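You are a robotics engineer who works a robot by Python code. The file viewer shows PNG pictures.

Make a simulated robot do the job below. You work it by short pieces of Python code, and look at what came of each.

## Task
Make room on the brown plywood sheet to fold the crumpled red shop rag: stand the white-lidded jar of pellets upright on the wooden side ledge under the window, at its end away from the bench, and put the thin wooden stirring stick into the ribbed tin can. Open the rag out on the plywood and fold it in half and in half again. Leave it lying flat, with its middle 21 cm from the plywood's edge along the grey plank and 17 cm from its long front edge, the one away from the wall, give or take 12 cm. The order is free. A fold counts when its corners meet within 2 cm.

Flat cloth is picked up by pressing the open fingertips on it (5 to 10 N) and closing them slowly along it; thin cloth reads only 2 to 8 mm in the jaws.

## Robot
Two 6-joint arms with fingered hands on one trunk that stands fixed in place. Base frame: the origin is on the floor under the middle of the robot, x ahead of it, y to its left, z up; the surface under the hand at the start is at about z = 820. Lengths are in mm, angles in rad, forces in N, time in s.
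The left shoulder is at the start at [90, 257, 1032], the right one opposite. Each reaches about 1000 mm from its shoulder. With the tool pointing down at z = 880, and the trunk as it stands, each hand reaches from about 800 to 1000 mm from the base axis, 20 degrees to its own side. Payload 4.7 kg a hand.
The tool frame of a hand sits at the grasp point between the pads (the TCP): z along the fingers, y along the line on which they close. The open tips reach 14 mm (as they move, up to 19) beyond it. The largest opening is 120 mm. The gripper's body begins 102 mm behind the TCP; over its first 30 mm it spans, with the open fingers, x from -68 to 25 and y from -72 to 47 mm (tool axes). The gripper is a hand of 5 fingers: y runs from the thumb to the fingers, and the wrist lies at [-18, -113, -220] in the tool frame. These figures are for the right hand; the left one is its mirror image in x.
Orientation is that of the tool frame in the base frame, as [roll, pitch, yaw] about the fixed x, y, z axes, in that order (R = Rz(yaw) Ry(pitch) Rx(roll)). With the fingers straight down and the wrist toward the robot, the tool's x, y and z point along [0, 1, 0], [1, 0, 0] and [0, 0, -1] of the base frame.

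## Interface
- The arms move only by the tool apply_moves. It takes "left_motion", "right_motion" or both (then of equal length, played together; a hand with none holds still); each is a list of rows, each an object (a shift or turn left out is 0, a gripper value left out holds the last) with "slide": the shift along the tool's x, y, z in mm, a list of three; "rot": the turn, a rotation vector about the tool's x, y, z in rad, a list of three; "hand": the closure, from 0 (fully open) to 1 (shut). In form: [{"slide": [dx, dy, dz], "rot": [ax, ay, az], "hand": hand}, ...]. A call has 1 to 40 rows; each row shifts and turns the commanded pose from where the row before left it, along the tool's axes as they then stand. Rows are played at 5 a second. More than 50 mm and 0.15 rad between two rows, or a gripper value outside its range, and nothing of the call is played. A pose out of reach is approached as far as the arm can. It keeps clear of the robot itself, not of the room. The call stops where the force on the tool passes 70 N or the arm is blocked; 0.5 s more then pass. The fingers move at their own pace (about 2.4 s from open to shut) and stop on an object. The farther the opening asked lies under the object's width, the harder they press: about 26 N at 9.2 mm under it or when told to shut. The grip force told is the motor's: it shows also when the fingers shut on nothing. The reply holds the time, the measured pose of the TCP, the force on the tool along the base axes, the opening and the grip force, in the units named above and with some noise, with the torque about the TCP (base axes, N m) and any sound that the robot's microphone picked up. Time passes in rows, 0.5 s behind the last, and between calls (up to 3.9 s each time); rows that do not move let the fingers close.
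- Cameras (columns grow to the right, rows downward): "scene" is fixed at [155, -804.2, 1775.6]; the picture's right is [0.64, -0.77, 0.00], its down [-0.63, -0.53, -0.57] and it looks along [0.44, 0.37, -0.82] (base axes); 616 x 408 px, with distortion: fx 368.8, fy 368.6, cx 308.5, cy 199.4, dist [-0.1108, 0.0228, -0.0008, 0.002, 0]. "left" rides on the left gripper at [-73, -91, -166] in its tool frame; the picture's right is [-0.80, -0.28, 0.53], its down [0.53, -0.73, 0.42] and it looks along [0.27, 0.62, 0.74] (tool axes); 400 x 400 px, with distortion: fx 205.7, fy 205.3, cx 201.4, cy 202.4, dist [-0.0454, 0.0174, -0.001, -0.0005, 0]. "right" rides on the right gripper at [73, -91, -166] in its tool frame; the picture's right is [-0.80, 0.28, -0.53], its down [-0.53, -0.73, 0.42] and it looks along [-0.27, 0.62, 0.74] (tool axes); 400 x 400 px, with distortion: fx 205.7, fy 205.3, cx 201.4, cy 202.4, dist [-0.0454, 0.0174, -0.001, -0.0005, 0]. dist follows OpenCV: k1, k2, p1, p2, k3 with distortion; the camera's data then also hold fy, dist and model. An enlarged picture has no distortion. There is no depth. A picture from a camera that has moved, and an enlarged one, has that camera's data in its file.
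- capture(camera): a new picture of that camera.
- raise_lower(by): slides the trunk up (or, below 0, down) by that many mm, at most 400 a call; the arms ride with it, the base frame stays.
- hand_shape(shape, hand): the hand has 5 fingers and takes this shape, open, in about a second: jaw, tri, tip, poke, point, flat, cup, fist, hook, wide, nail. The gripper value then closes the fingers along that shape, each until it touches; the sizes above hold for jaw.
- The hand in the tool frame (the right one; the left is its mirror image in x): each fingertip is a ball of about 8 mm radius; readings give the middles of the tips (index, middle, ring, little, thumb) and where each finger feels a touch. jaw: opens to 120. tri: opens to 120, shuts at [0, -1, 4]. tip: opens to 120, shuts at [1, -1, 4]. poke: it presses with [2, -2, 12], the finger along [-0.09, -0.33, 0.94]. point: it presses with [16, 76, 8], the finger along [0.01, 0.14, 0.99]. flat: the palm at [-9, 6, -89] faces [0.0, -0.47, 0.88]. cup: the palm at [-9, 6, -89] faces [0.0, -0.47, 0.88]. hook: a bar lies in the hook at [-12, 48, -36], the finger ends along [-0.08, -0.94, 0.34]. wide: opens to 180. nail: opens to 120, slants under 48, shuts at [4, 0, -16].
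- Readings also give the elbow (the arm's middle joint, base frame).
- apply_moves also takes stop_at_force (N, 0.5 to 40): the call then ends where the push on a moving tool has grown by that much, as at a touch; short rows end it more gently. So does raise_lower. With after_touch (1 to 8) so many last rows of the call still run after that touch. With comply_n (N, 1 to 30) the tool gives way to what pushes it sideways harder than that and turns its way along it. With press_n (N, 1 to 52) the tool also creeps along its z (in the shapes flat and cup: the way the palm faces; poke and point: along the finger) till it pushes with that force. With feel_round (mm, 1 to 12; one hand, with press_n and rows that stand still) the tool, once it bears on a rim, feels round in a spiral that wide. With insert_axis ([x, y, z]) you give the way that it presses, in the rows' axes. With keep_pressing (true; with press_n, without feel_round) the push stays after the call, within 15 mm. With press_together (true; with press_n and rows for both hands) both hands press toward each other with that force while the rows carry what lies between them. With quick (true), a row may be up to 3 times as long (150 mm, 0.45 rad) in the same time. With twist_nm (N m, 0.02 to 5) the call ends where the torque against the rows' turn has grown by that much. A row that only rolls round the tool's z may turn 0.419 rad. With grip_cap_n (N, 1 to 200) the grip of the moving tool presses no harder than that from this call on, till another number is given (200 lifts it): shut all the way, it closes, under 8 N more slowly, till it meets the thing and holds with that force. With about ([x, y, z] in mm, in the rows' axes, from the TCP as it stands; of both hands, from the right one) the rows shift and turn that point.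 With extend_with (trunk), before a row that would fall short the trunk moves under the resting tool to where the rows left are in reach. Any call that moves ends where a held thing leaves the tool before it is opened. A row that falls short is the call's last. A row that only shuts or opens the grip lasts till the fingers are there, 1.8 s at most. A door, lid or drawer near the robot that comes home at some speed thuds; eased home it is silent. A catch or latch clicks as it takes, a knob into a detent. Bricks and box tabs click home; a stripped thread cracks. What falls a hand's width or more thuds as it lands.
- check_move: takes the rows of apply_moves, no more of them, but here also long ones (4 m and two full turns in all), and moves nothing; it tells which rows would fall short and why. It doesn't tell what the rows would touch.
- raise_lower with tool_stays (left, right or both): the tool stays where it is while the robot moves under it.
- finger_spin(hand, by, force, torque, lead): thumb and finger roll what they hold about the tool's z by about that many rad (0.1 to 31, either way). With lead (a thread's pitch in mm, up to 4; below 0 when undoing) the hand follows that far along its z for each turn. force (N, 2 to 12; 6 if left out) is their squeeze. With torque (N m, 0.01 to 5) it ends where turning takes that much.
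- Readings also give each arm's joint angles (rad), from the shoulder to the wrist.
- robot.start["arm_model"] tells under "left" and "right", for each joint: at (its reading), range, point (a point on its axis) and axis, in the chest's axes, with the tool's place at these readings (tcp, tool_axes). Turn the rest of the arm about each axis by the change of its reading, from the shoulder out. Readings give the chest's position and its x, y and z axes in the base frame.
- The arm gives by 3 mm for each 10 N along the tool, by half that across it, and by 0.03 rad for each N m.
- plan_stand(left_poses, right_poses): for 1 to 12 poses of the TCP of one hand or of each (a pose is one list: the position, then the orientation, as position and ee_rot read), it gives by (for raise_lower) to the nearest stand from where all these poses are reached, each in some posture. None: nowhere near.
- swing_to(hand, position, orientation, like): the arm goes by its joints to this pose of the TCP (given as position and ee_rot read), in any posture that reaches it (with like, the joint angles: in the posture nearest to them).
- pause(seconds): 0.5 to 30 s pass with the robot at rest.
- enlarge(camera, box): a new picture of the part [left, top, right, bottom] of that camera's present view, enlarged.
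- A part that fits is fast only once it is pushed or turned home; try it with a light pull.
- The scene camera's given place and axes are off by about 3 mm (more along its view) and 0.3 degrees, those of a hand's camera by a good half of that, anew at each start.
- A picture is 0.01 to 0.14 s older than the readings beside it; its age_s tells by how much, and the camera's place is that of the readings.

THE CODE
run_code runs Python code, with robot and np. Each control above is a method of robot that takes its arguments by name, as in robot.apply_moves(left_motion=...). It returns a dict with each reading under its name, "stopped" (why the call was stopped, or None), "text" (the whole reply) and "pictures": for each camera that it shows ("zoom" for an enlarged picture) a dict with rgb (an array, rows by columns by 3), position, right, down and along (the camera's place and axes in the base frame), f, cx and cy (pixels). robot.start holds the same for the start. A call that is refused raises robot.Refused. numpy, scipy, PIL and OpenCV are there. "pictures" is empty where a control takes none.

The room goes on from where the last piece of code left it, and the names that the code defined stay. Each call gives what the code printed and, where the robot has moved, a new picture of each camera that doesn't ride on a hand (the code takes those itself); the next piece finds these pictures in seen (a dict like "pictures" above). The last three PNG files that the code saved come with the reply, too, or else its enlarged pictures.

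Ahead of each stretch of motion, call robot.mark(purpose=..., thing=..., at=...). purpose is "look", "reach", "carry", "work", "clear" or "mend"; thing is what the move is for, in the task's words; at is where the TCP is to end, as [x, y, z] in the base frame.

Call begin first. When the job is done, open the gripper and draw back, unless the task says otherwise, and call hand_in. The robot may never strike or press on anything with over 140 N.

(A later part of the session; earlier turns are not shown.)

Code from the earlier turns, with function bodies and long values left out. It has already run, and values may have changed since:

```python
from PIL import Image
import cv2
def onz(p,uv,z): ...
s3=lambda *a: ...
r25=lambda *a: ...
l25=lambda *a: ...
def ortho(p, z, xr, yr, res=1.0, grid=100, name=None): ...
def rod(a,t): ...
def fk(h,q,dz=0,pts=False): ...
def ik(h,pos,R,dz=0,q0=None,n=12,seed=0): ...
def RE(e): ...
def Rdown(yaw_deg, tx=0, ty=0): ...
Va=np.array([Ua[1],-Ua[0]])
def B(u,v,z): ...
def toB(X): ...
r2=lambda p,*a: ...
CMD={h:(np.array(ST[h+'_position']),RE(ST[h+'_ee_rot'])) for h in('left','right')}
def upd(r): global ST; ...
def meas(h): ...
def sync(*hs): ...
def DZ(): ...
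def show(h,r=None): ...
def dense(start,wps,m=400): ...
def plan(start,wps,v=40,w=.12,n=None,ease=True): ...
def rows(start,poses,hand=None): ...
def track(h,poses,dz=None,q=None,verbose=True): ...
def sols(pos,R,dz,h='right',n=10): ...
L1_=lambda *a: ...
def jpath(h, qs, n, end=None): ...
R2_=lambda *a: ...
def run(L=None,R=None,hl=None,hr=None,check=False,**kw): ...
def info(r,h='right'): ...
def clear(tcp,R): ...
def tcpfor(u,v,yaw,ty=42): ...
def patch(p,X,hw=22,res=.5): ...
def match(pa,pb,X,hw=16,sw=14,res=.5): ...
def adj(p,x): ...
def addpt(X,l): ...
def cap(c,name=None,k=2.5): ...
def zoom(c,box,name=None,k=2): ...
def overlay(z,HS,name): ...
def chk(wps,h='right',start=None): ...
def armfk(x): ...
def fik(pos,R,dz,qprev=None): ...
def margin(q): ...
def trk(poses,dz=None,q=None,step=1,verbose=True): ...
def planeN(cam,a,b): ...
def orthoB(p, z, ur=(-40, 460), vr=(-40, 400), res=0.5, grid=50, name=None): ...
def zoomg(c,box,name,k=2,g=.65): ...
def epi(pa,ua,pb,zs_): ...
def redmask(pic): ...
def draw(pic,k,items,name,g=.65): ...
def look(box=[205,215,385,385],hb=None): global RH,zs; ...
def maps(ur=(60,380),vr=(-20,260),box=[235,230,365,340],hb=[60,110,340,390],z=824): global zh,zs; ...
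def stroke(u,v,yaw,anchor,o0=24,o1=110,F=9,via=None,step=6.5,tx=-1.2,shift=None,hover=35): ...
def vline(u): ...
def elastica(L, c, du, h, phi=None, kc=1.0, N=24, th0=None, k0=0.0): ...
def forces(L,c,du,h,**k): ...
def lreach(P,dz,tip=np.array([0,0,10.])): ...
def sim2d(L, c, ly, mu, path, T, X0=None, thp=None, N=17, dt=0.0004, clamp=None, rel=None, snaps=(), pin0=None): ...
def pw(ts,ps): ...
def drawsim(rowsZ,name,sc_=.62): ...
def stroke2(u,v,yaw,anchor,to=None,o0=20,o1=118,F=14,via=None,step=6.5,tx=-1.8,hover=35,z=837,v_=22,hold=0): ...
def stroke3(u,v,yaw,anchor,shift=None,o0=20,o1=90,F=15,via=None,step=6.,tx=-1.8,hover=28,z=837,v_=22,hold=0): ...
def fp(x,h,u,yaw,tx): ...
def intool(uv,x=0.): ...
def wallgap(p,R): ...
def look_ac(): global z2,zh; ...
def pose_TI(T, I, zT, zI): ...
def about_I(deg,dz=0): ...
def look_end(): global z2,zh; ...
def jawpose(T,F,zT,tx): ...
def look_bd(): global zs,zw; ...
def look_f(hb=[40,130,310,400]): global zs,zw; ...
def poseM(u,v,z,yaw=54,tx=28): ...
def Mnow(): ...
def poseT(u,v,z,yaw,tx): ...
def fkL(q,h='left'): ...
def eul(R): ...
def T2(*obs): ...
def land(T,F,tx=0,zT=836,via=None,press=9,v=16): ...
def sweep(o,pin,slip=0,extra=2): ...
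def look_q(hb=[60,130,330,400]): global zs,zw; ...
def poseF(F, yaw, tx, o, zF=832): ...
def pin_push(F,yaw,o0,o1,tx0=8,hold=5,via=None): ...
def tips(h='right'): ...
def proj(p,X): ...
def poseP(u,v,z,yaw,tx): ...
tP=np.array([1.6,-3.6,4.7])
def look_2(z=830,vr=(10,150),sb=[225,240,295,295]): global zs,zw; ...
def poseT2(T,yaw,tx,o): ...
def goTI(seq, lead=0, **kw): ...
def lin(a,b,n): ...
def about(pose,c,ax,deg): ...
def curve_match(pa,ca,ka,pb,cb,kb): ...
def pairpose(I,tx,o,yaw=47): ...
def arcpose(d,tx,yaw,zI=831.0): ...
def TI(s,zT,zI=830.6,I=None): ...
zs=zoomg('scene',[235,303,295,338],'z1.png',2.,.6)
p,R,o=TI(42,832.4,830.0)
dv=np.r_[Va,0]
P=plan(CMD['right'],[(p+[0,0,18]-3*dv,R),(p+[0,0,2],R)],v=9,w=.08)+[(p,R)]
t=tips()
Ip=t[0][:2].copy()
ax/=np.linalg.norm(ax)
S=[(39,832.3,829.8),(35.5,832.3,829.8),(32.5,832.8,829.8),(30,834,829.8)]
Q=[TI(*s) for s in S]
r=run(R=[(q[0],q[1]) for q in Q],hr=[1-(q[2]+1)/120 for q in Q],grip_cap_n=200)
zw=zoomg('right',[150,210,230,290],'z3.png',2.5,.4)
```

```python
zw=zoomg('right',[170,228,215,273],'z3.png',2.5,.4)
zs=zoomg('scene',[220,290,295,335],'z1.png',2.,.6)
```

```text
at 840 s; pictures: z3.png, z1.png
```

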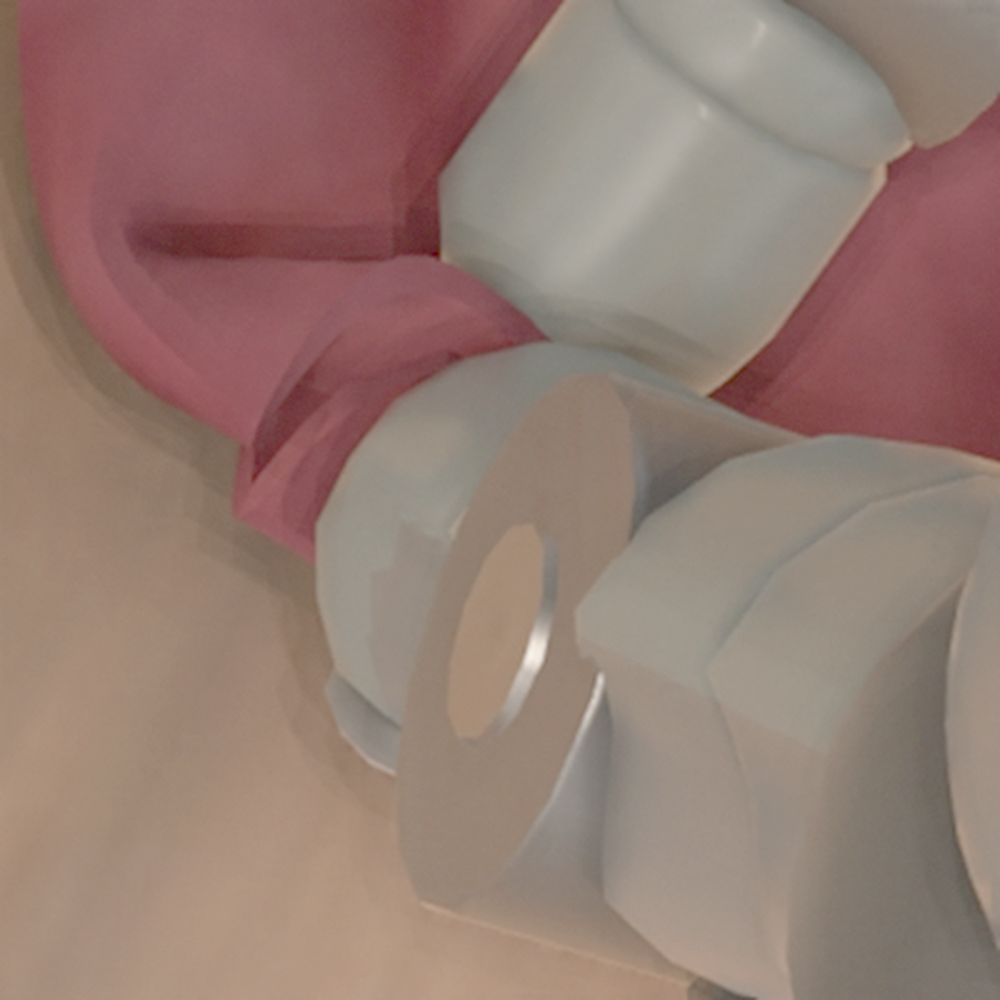

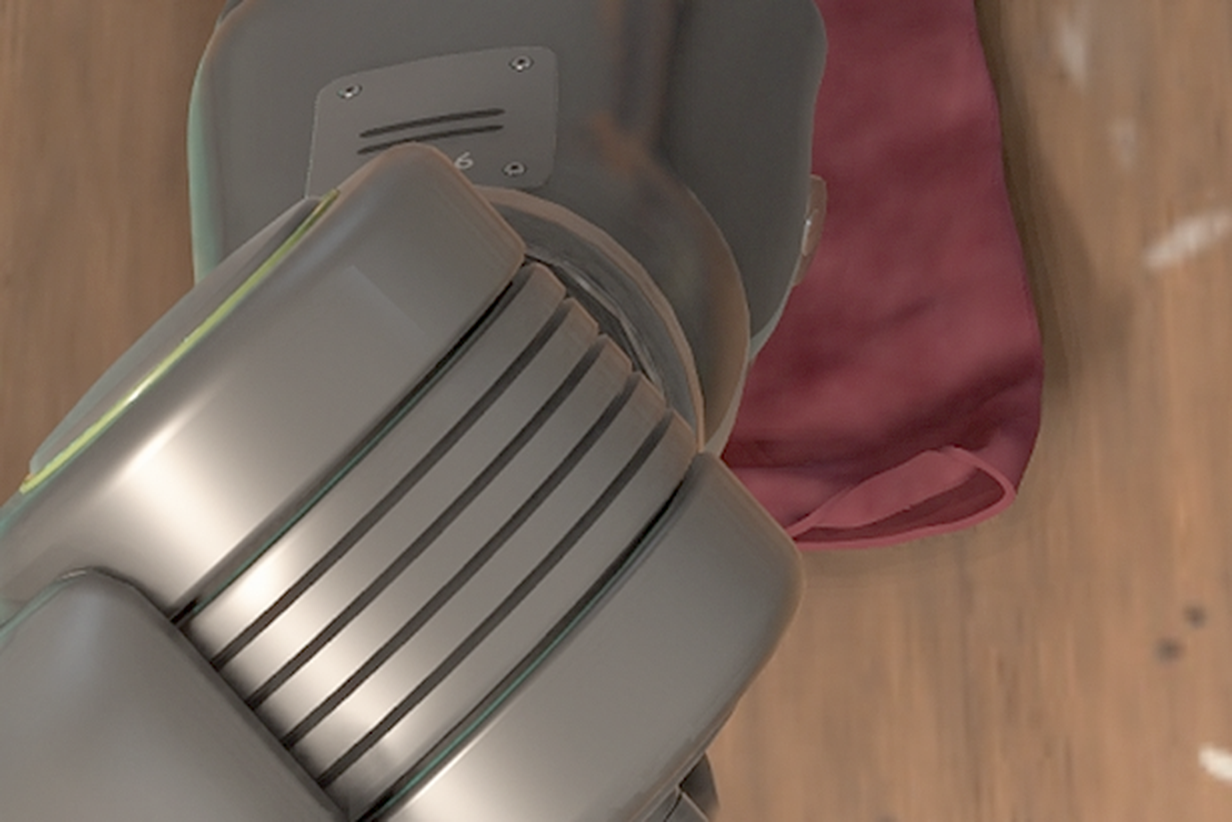

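```python
sync('right');p0,R0=CMD['right'];dv=np.r_[Va,0]
P=[(p0,R0)]*2+[(p0+[0,0,3],R0),(p0+[0,0,8]-2*dv,R0),(p0+[0,0,14]-5*dv,R0),(p0+[0,0,18]-8*dv,R0)]
r=run(R=P,hr=1,grip_cap_n=10);info(r);print(np.round(tips()[[0,4]],1))
zw=zoomg('right',[150,210,230,290],'z3.png',2.5,.4)
zs=zoomg('scene',[220,280,295,335],'z1.png',2.,.6)
```

```text
EXTRA {"right joints allow a turn about the tool's z of": [2.793, -1.396]}
right pos [ 275.9 -493.7  851.8] B [ 94.47 221.89 851.8 ] cmd-meas [3.06 0.56 0.6 ] rot err 0.004 F [0.0, -0.3, 0.3] open 11.6 grip 9.8 q [-0.47, 0.84, 0.0, 1.9, 1.18, -1.0, -0.92] dz 442 stopped None
['right_ft_torque: [0.01, -0.01, -0.06]', 'right_fingertips: [[1.6, 6.6, 2.8], [-9.6, -3.3, -70.3], [-29.6, -4.5, -78.6], [-44.7, -7.0, -83.4], [0.7, -9.9, 1.9]]']
[[ 92.4 215.9 848.1]
 [ 94.6 232.  851.3]]
at 842 s; pictures: scene, z3.png, z1.png
```

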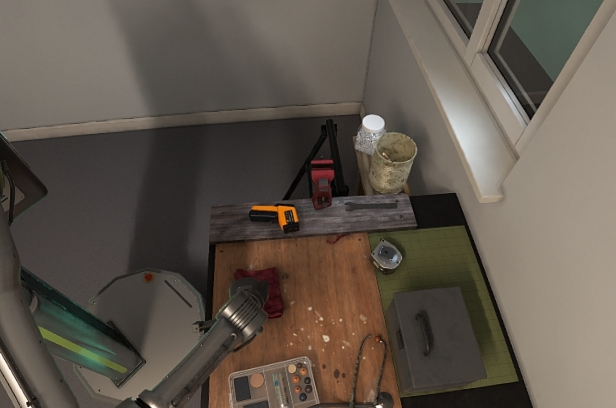

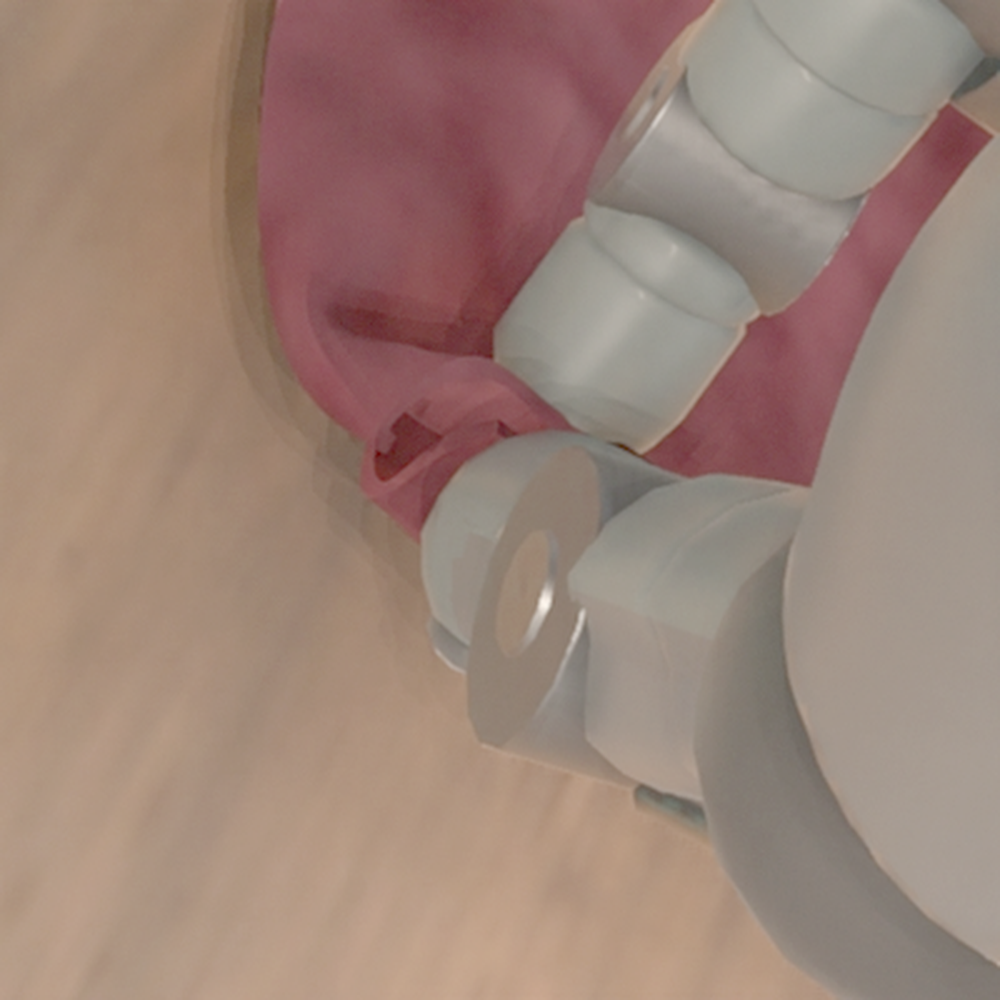

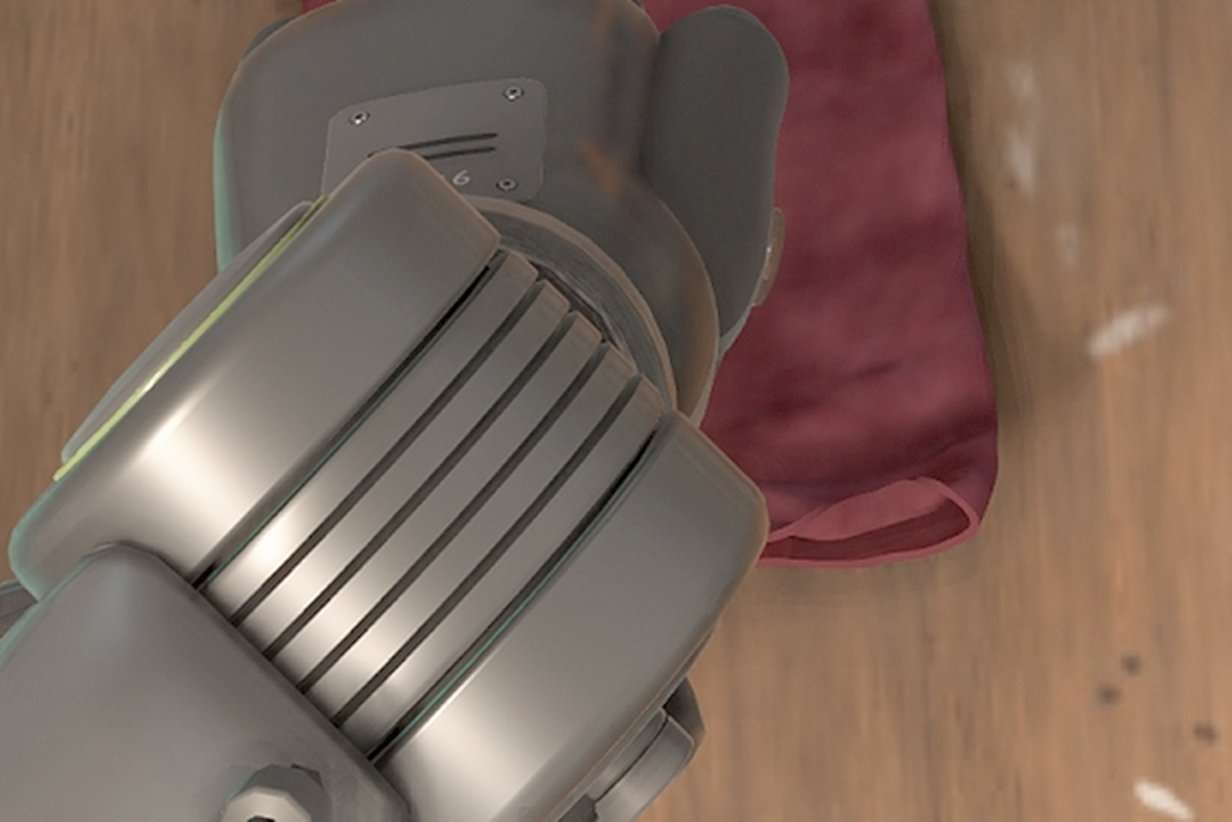

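```python
from scipy.optimize import minimize
def sim(path,c=55.,N=15,L=145.,curl=.35,set0=1.0):
    h=L/N;w=1/c**3
    rest=np.zeros(N);rest[0]=-set0*.6;rest[1]=-set0*.4;rest[-1]=-curl*.5;rest[-2]=-curl*.5
    # angles measured going from the pinch to the free end, 0 = +v, pi/2 = up
    def geo(th,P):
        return P+np.cumsum(h*np.c_[np.cos(th),np.sin(th)],0)
    def E(th,P,t0):
        X=geo(th,P);d=np.diff(np.r_[t0,th])-rest
        e=.5*(d**2).sum()/h+w*h*X[:,1].sum()
        G=np.zeros((N,2));G[:,1]=w*h
        pen=np.minimum(0,X[:,1]-4);e+=.5*.01*(pen**2).sum();G[:,1]+=.01*pen
        pw=np.minimum(0,X[:,0]+8);e+=.5*.01*(pw**2).sum();G[:,0]+=.01*pw
        S=np.cumsum(G[::-1],0)[::-1]
        g=h*(-np.sin(th)*S[:,0]+np.cos(th)*S[:,1])+(d-np.r_[d[1:],0])/h
        return e*1e2,g*1e2
    th=np.full(N,-np.pi+.15);out=[]
    for v,z,tx in path:
        P=np.array([v,z-820.]);t0=-np.pi/2+np.radians(tx)
        th=minimize(E,th,args=(P,t0),jac=True,method='L-BFGS-B').x
        X=geo(th,P);out.append((X,np.degrees(np.abs(np.diff(np.r_[t0,th]))).max(),-.01*np.minimum(0,X[:,0]+8).sum()*1e3))
    return out
def mkpath(w,n=40):
    w=np.array(w,float);s=np.r_[0,np.cumsum(np.linalg.norm(np.diff(w[:,:2],axis=0),axis=1))];q=np.linspace(0,s[-1],n)
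    return np.c_[[np.interp(q,s,w[:,i]) for i in range(3)]].T
paths={'886':[(222,850,8),(140,880,15),(80,886,22),(30,880,22),(5,866,22),(0,850,22)],
'910':[(222,850,8),(130,895,15),(60,910,22),(15,900,22),(0,876,22),(0,850,22)],
'930':[(222,850,8),(110,910,15),(40,930,22),(5,915,22),(0,880,22),(0,850,22)],
'910t35':[(222,850,8),(130,895,25),(60,910,35),(15,900,35),(0,876,35),(0,850,35)],
'870':[(222,850,8),(140,865,15),(80,870,22),(30,868,22),(5,860,22),(0,850,22)]}
im=np.full((4*0+len(paths)*200,3*400,3),255,np.uint8)
for j,c in enumerate((35,55,80)):
    for i,(k,w) in enumerate(paths.items()):
        pa=mkpath(w);o=sim(pa,c)
        print(c,k,'max edge z',round(max(x[0][-1,1] for x in o),1),'maxF',round(max(x[2] for x in o),2),'final edge',np.round(o[-1][0][-1],1))
        for P,x in list(zip(pa,o))[::3]:
            X=np.r_[[[P[0],P[1]-820]],x[0]];pts=np.c_[j*400+30+X[:,0]*1.5,i*200+190-X[:,1]*1.5].astype(np.int32)
            cv2.polylines(im,[pts],False,(200,0,0),1)
Image.fromarray(im).save('sim.png')
```

```text
35 886 max edge z 10.8 maxF 1.87 final edge [131.    3.9]
35 910 max edge z 9.2 maxF 1.21 final edge [131.    3.9]
35 930 max edge z 8.9 maxF 0.98 final edge [131.    3.9]
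35 910t35 max edge z 9.0 maxF 1.13 final edge [132.7   3.9]
35 870 max edge z 83.4 maxF 3.63 final edge [131.    3.9]
55 886 max edge z 106.9 maxF 7.64 final edge [  5.6 106.9]
55 910 max edge z 12.0 maxF 1.03 final edge [131.3   4. ]
55 930 max edge z 9.7 maxF 0.72 final edge [131.3   4. ]
55 910t35 max edge z 10.8 maxF 0.92 final edge [132.9   4. ]
55 870 max edge z 106.9 maxF 7.64 final edge [  5.5 106.9]
80 886 max edge z 107.9 maxF 7.63 final edge [  0.9 107.9]
80 910 max edge z 13.3 maxF 1.0 final edge [131.3   4. ]
80 930 max edge z 9.9 maxF 0.75 final edge [131.3   4. ]
80 910t35 max edge z 12.1 maxF 0.88 final edge [132.9   4. ]
80 870 max edge z 166.1 maxF 16.17 final edge [ 23.1 154.7]
at 842 s; pictures: sim.png
```

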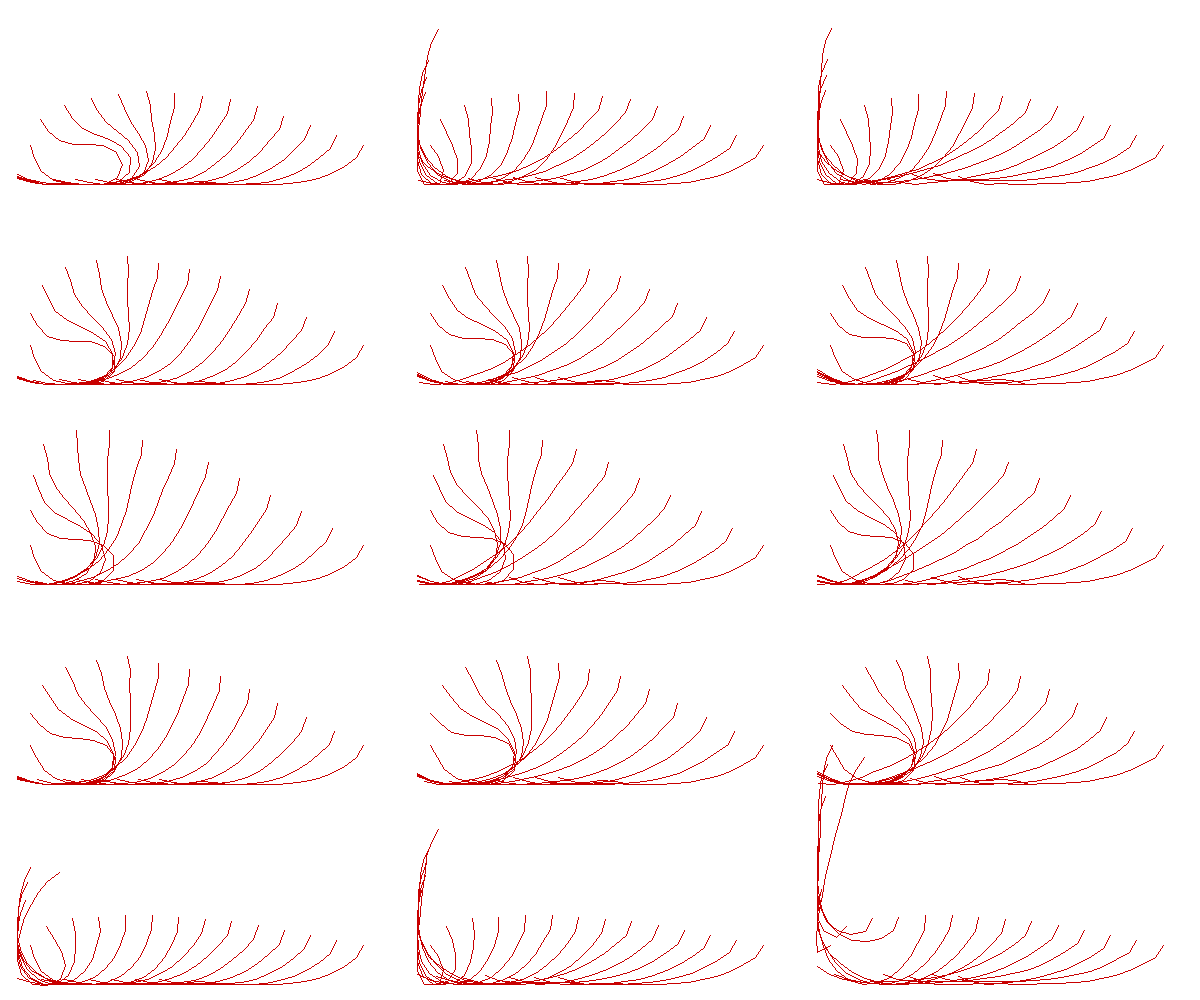

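```python
zw=zoomg('right',[130,110,310,290],'z3.png',2.5,.5)
zs=zoomg('scene',[215,235,305,330],'z1.png',2.,.6)
Image.fromarray(np.hstack([orthoB(p,828,(20,220),(40,280),res=.33,grid=20) for p in (zw,zs)])).save('o1.png')
print(tP)
```

```text
[ 1.6 -3.6  4.7]
at 842 s; pictures: z3.png, z1.png, o1.png
```

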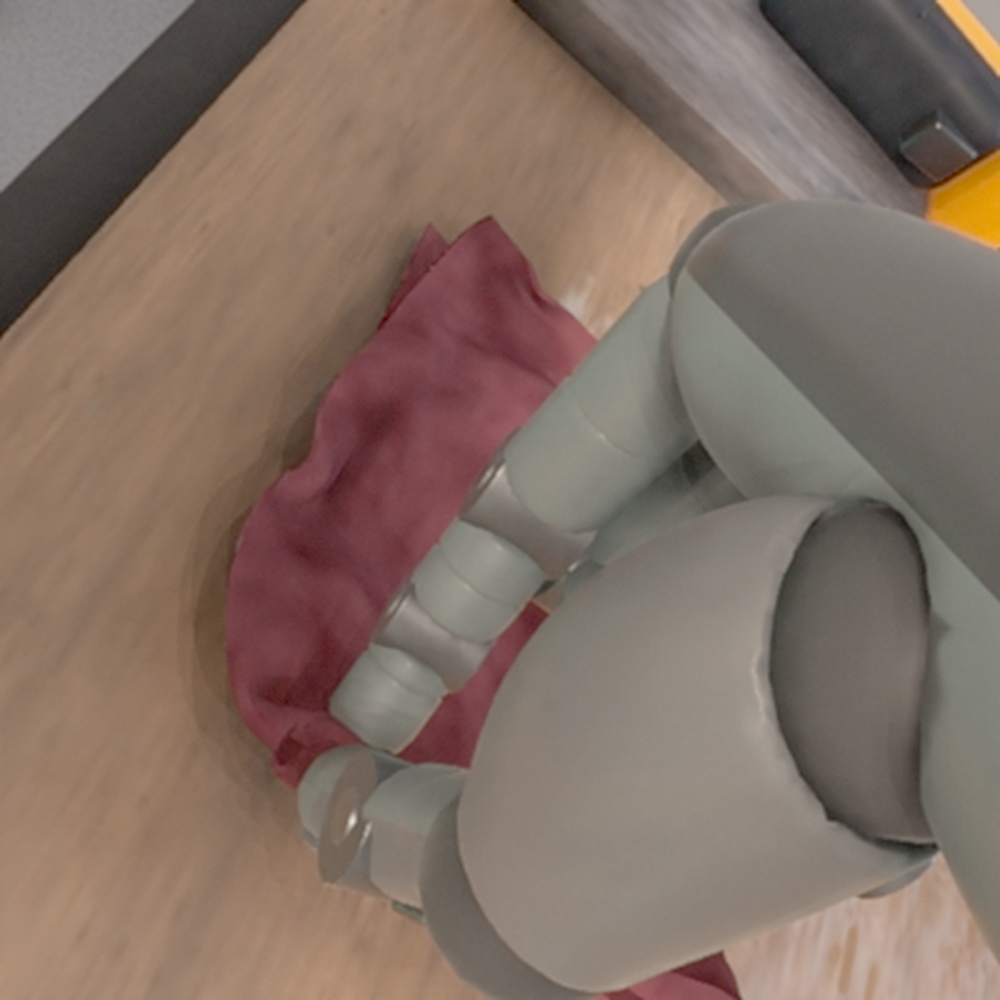

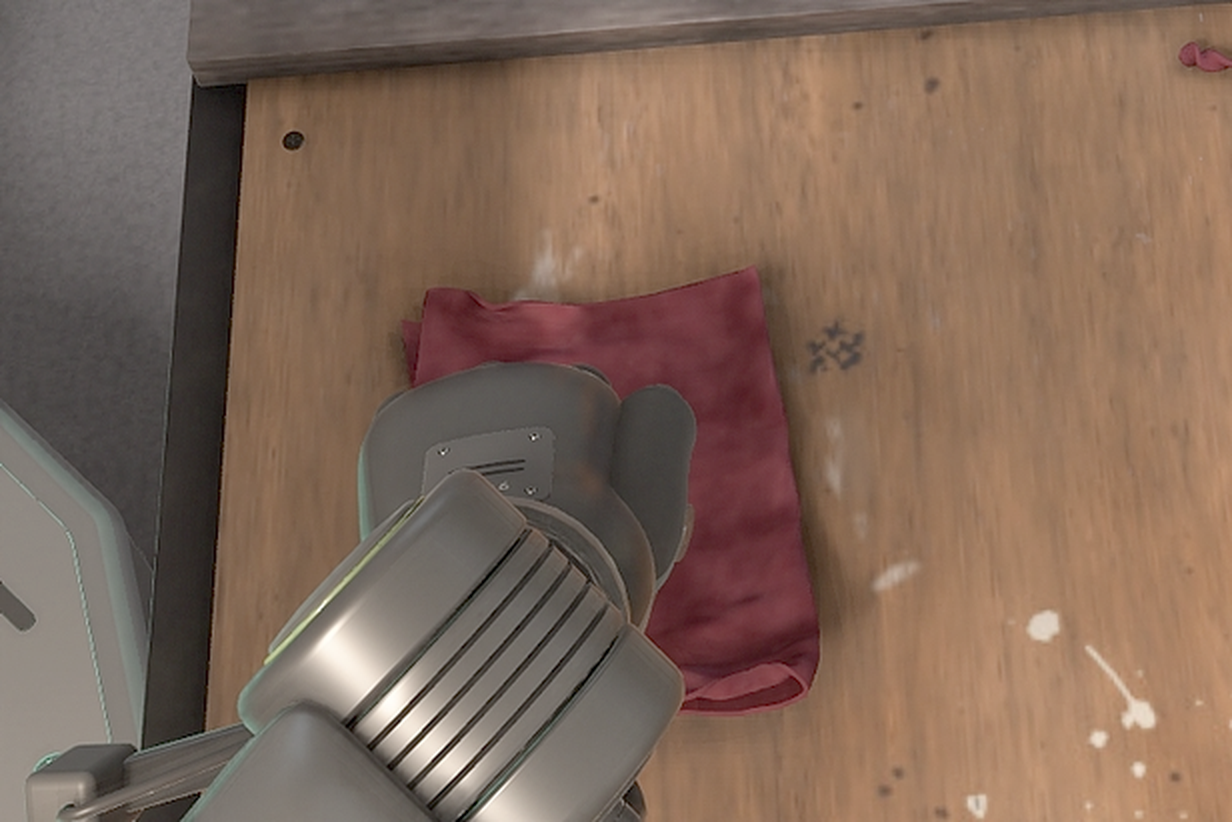

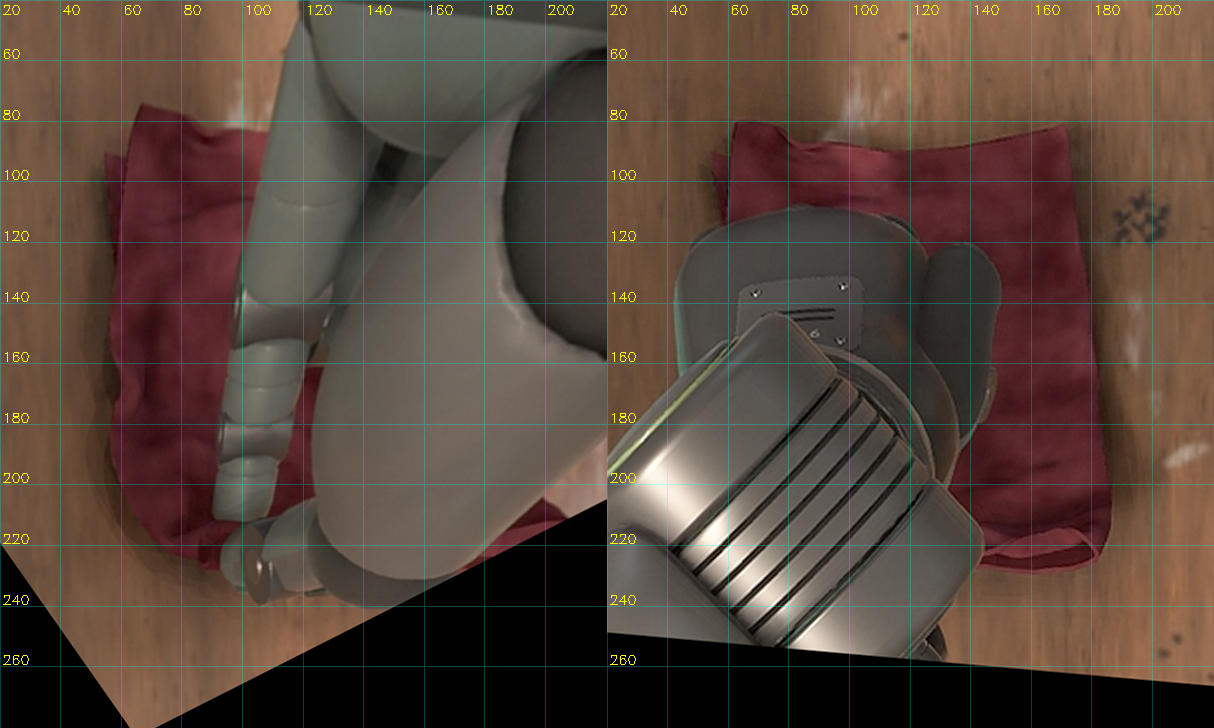

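```python
tP2=np.array([1.2,-1.6,2.4])
def PP(u,v,z,tx,yaw=51):
    R=Rdown(yaw,tx=tx);return (B(u,v,z)-R@tP2,R)
sync('right');p0,R0=CMD['right'];print(np.round(toB(p0+R0@tP2),1))
uu=lambda v:93.5-(224-v)*np.tan(np.radians(9.3))
W=[(170,880,12),(110,908,17),(55,920,21),(18,910,22),(4,890,22),(1,876,22)]
wps=[PP(uu(v),v,z,tx) for v,z,tx in W]
P=plan(CMD['right'],wps,v=19,w=.08);print(len(P))
print(np.round([toB(p) for p,_ in P]))
if run(R=P,hr=1,check=True):
    robot.mark(purpose='work',thing='red shop rag',at=[float(x) for x in P[-1][0]])
    r=run(R=P,hr=1,grip_cap_n=10);info(r);print(np.round(tips()[[0,4]],1))
    zw=zoomg('right',[100,170,280,350],'z3.png',2.5,.5)
    zs=zoomg('scene',[210,215,290,290],'z1.png',2.,.6)
    Image.fromarray(np.hstack([orthoB(p,828,(0,200),(-40,140),res=.33,grid=20) for p in (zw,zs)])).save('o1.png')
```

```text
[ 93.4 223.9 849.7]
16
[[ 94. 216. 855.]
 [ 92. 204. 862.]
 [ 89. 188. 871.]
 [ 86. 172. 880.]
 [ 84. 155. 888.]
 [ 81. 139. 897.]
 [ 78. 122. 905.]
 [ 75. 105. 911.]
 [ 72.  87. 916.]
 [ 69.  69. 920.]
 [ 66.  51. 922.]
 [ 64.  33. 919.]
 [ 61.  15. 912.]
 [ 59.   4. 897.]
 [ 58.  -1. 884.]
 [ 58.  -1. 878.]]
every row is in reach
EXTRA {"right joints allow a turn about the tool's z of": [1.047, -0.524]}
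right pos [ 409.4 -309.6  878.6] B [ 58.69  -2.69 878.6 ] cmd-meas [-1.38 -0.3  -0.97] rot err 0.008 F [0.5, -0.2, -0.7] open 11.6 grip 10.3 q [-0.02, 0.21, 0.0, 2.01, 0.42, -1.8, -0.74] dz 440 stopped None
['right_ft_torque: [0.02, 0.0, -0.01]', 'right_fingertips: [[1.6, 6.6, 2.8], [-9.6, -3.3, -70.3], [-29.6, -4.5, -78.6], [-44.7, -7.0, -83.4], [0.7, -9.9, 1.9]]']
[[ 56.6  -7.5 873.5]
 [ 59.    7.2 880.6]]
at 846 s; pictures: scene, z3.png, z1.png, o1.png
```

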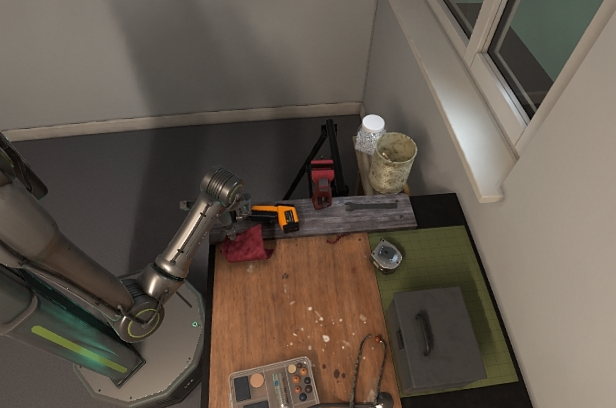

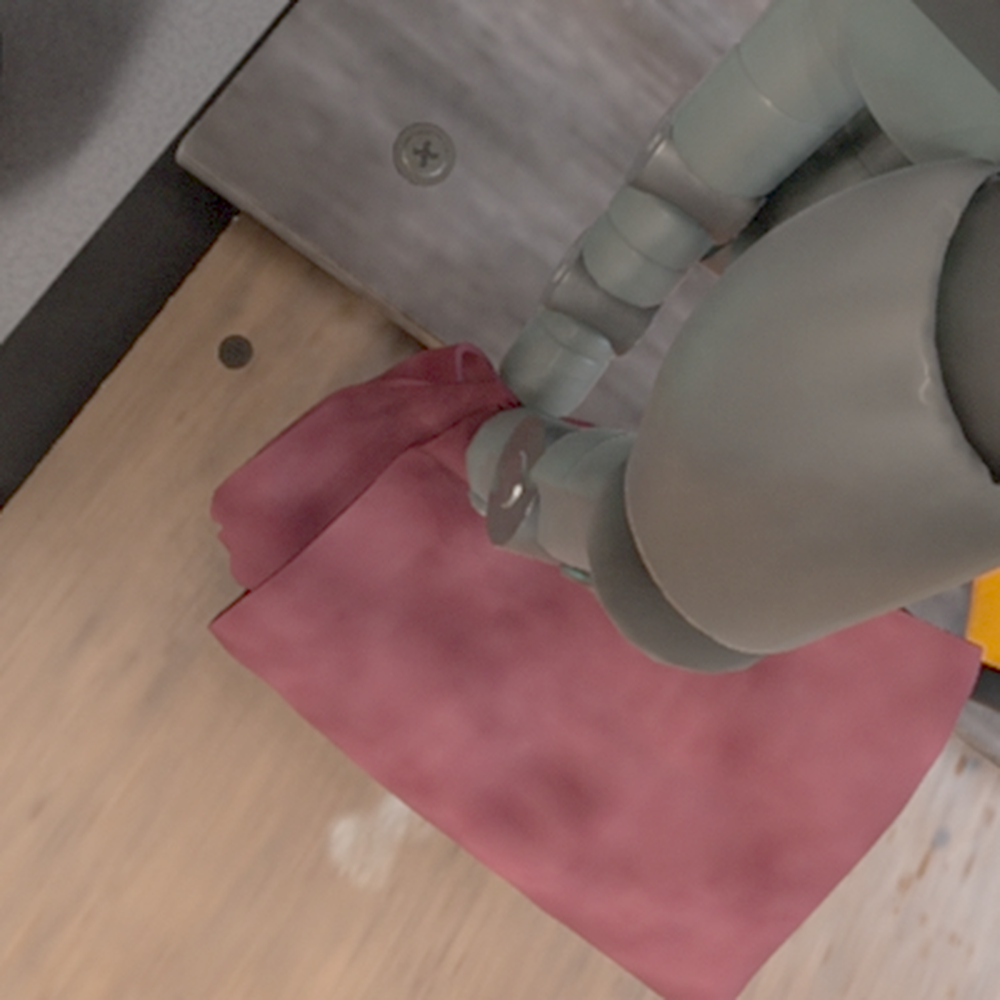

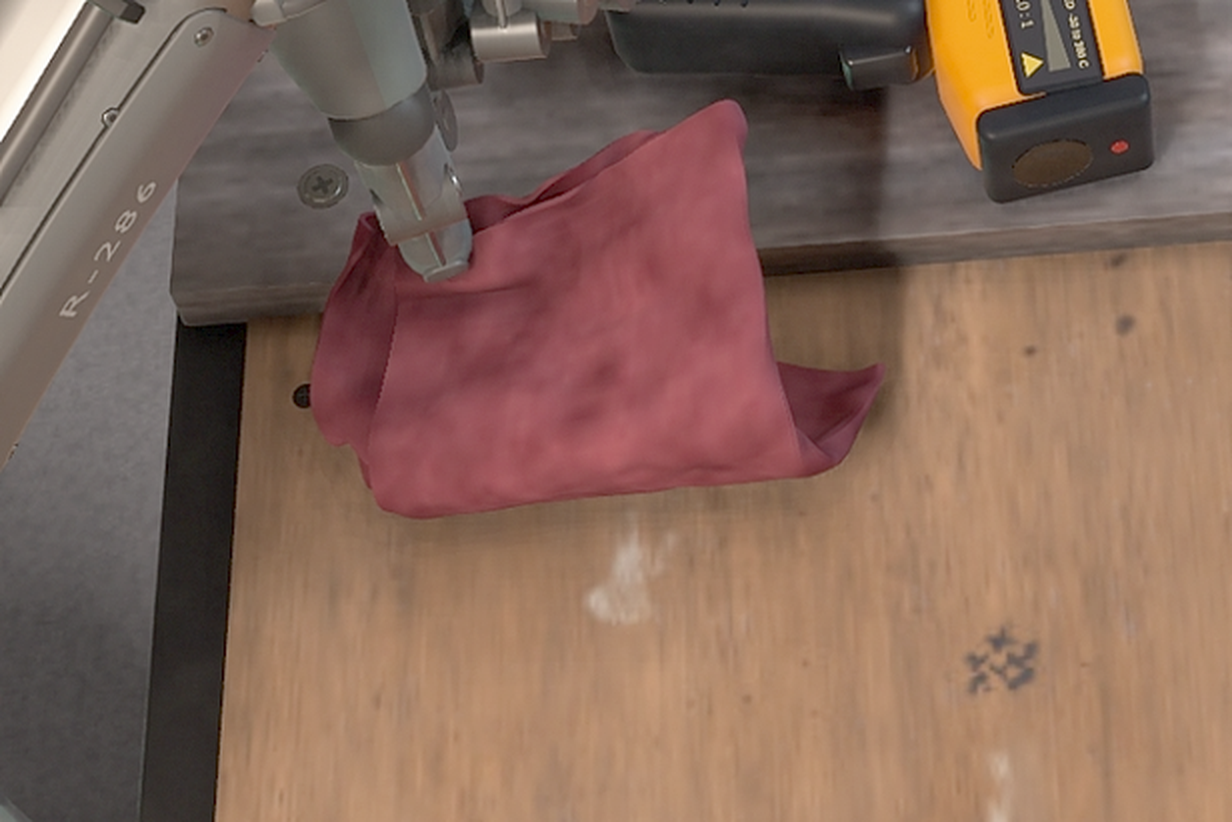

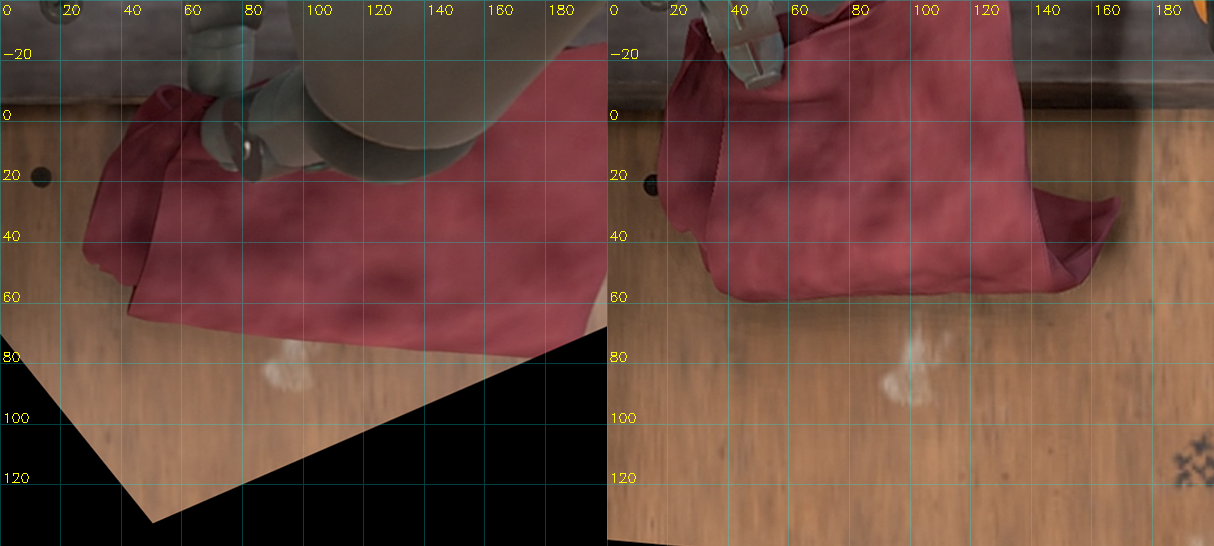

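```python
print(np.round(toB(zw['position']),1))
print('HR',T2((zw,(982,650),2.5),(zs,(735,102),2)))
print('A',T2((zw,(465,345),2.5),(zs,(365,213),2)))
print('Akink',T2((zw,(212,505),2.5),(zs,(315,410),2)),T2((zw,(218,530),2.5),(zs,(335,445),2)))
print('Cside crease',T2((zw,(210,627),2.5),(zs,(378,500),2)))
print('Cbend',T2((zw,(408,450),2.5),(zs,(396,292),2)))
for nm,uv in [('HL',(883,363)),('edge',(780,362)),('loop',(840,462))]:
    print(nm,[np.round(toB(onz(zs,np.array(uv)/2,z)),1) for z in (825,835,845)])
p=robot.capture(camera='right')['pictures']['right']
zw2=zoomg('right',[140,210,240,310],'z2.png',2.5,.4)
zw3=zoomg('right',[200,260,340,400],'z4.png',2.5,.5)
```

```text
[ -12.4   27.1 1065.7]
HR (array([138.7, -10.2, 908. ]), [0.5, 0.5])
A (array([ 39.4,  -3.2, 878.8]), [0.5, 0.5])
Akink (array([ 24.2,  42.1, 858.2]), [1.0, 1.0]) (array([ 28.5,  46.5, 847.9]), [0.3, 0.3])
Cside crease (array([ 39.1,  61.2, 843.6]), [0.1, 0.1])
Cbend (array([ 45.4,  15.5, 867.9]), [1.5, 1.5])
HL [array([168.9,  23.5, 825. ]), array([169.5,  28.8, 835. ]), array([170.1,  34. , 845. ])]
edge [array([141.3,  20.8, 825. ]), array([142.2,  26. , 835. ]), array([143.1,  31.3, 845. ])]
loop [array([156.6,  51.7, 825. ]), array([157.3,  56.7, 835. ]), array([158.1,  61.7, 845. ])]
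at 846 s; pictures: z2.png, z4.png
```

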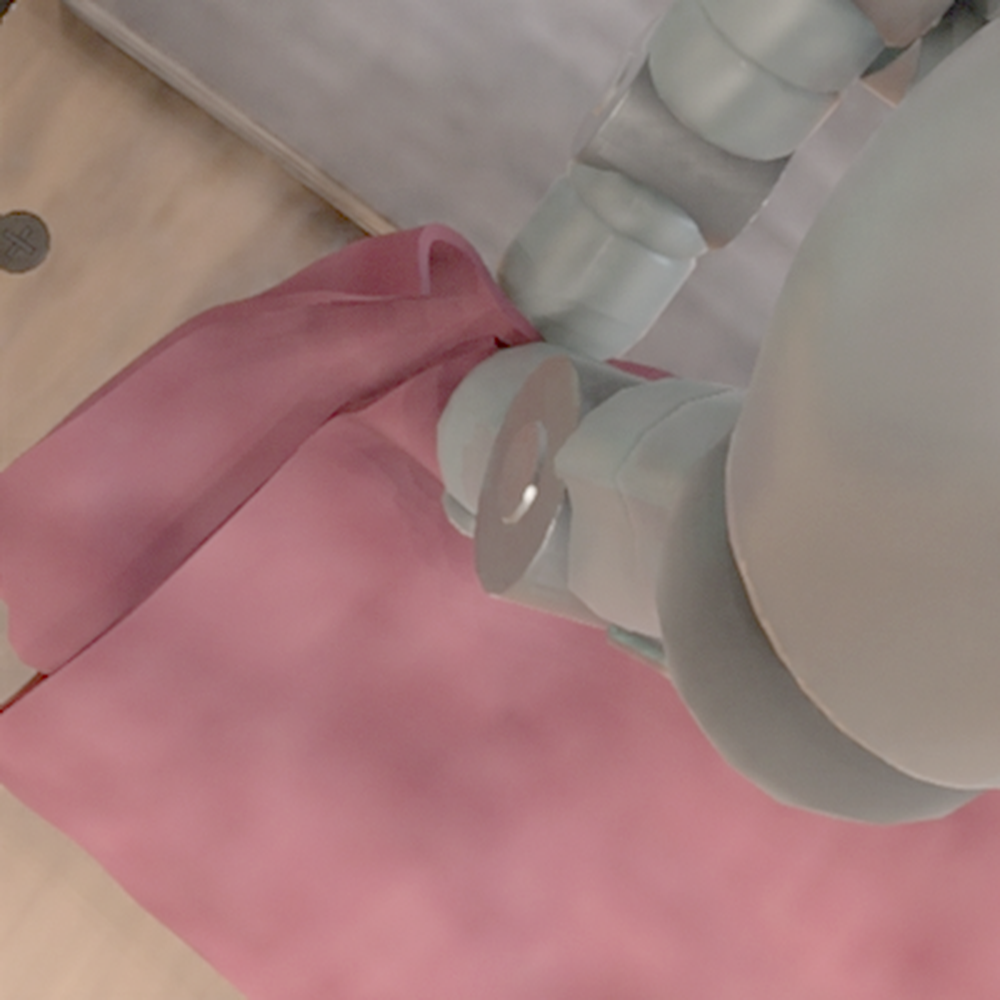

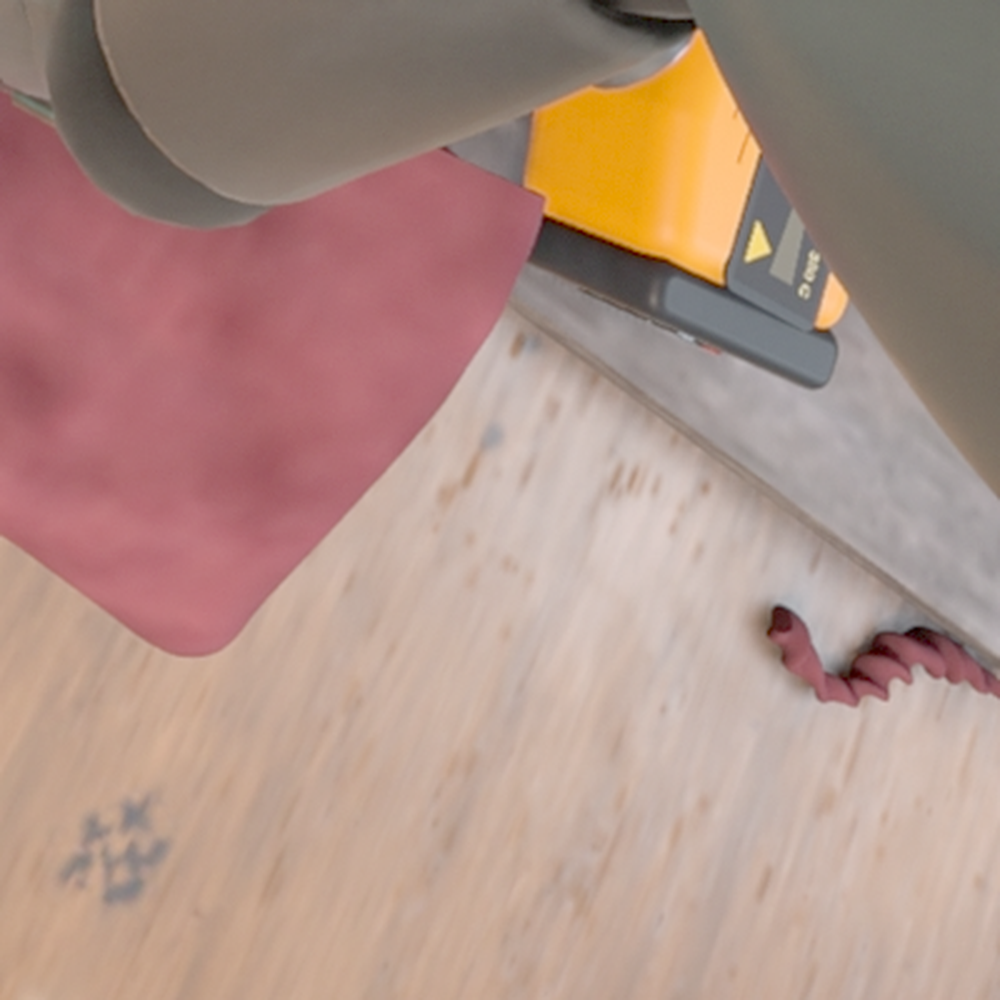

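```python
sync('right')
P=plan(CMD['right'],[PP(80,1,879,22,59)],n=6)
if run(R=P,hr=1,check=True):
    r=run(R=P,hr=1,grip_cap_n=10);info(r);print(np.round(tips()[[0,4]],1))
    zw=zoomg('right',[100,170,300,370],'z3.png',2.5,.5)
    zs=zoomg('scene',[210,215,290,290],'z1.png',2.,.6)
    Image.fromarray(np.hstack([orthoB(p,828,(0,200),(-40,140),res=.33,grid=20) for p in (zw,zs)])).save('o1.png')
```

```text
every row is in reach
EXTRA {"right joints allow a turn about the tool's z of": [1.222, -0.524]}
right pos [ 426.7 -326.6  878.6] B [ 82.94  -2.9  878.6 ] cmd-meas [-2.58  0.75  2.03] rot err 0.005 F [0.3, 0.5, 1.0] open 11.6 grip 9.8 q [0.02, 0.27, 0.0, 1.96, 0.51, -1.79, -0.85] dz 440 stopped None
['right_ft_torque: [0.01, -0.03, -0.01]', 'right_fingertips: [[1.6, 6.6, 2.8], [-9.6, -3.3, -70.3], [-29.6, -4.5, -78.6], [-44.7, -7.0, -83.4], [0.7, -9.9, 1.9]]']
[[ 80.2  -7.5 873.6]
 [ 84.6   6.9 880.5]]
at 847 s; pictures: scene, z3.png, z1.png, o1.png
```

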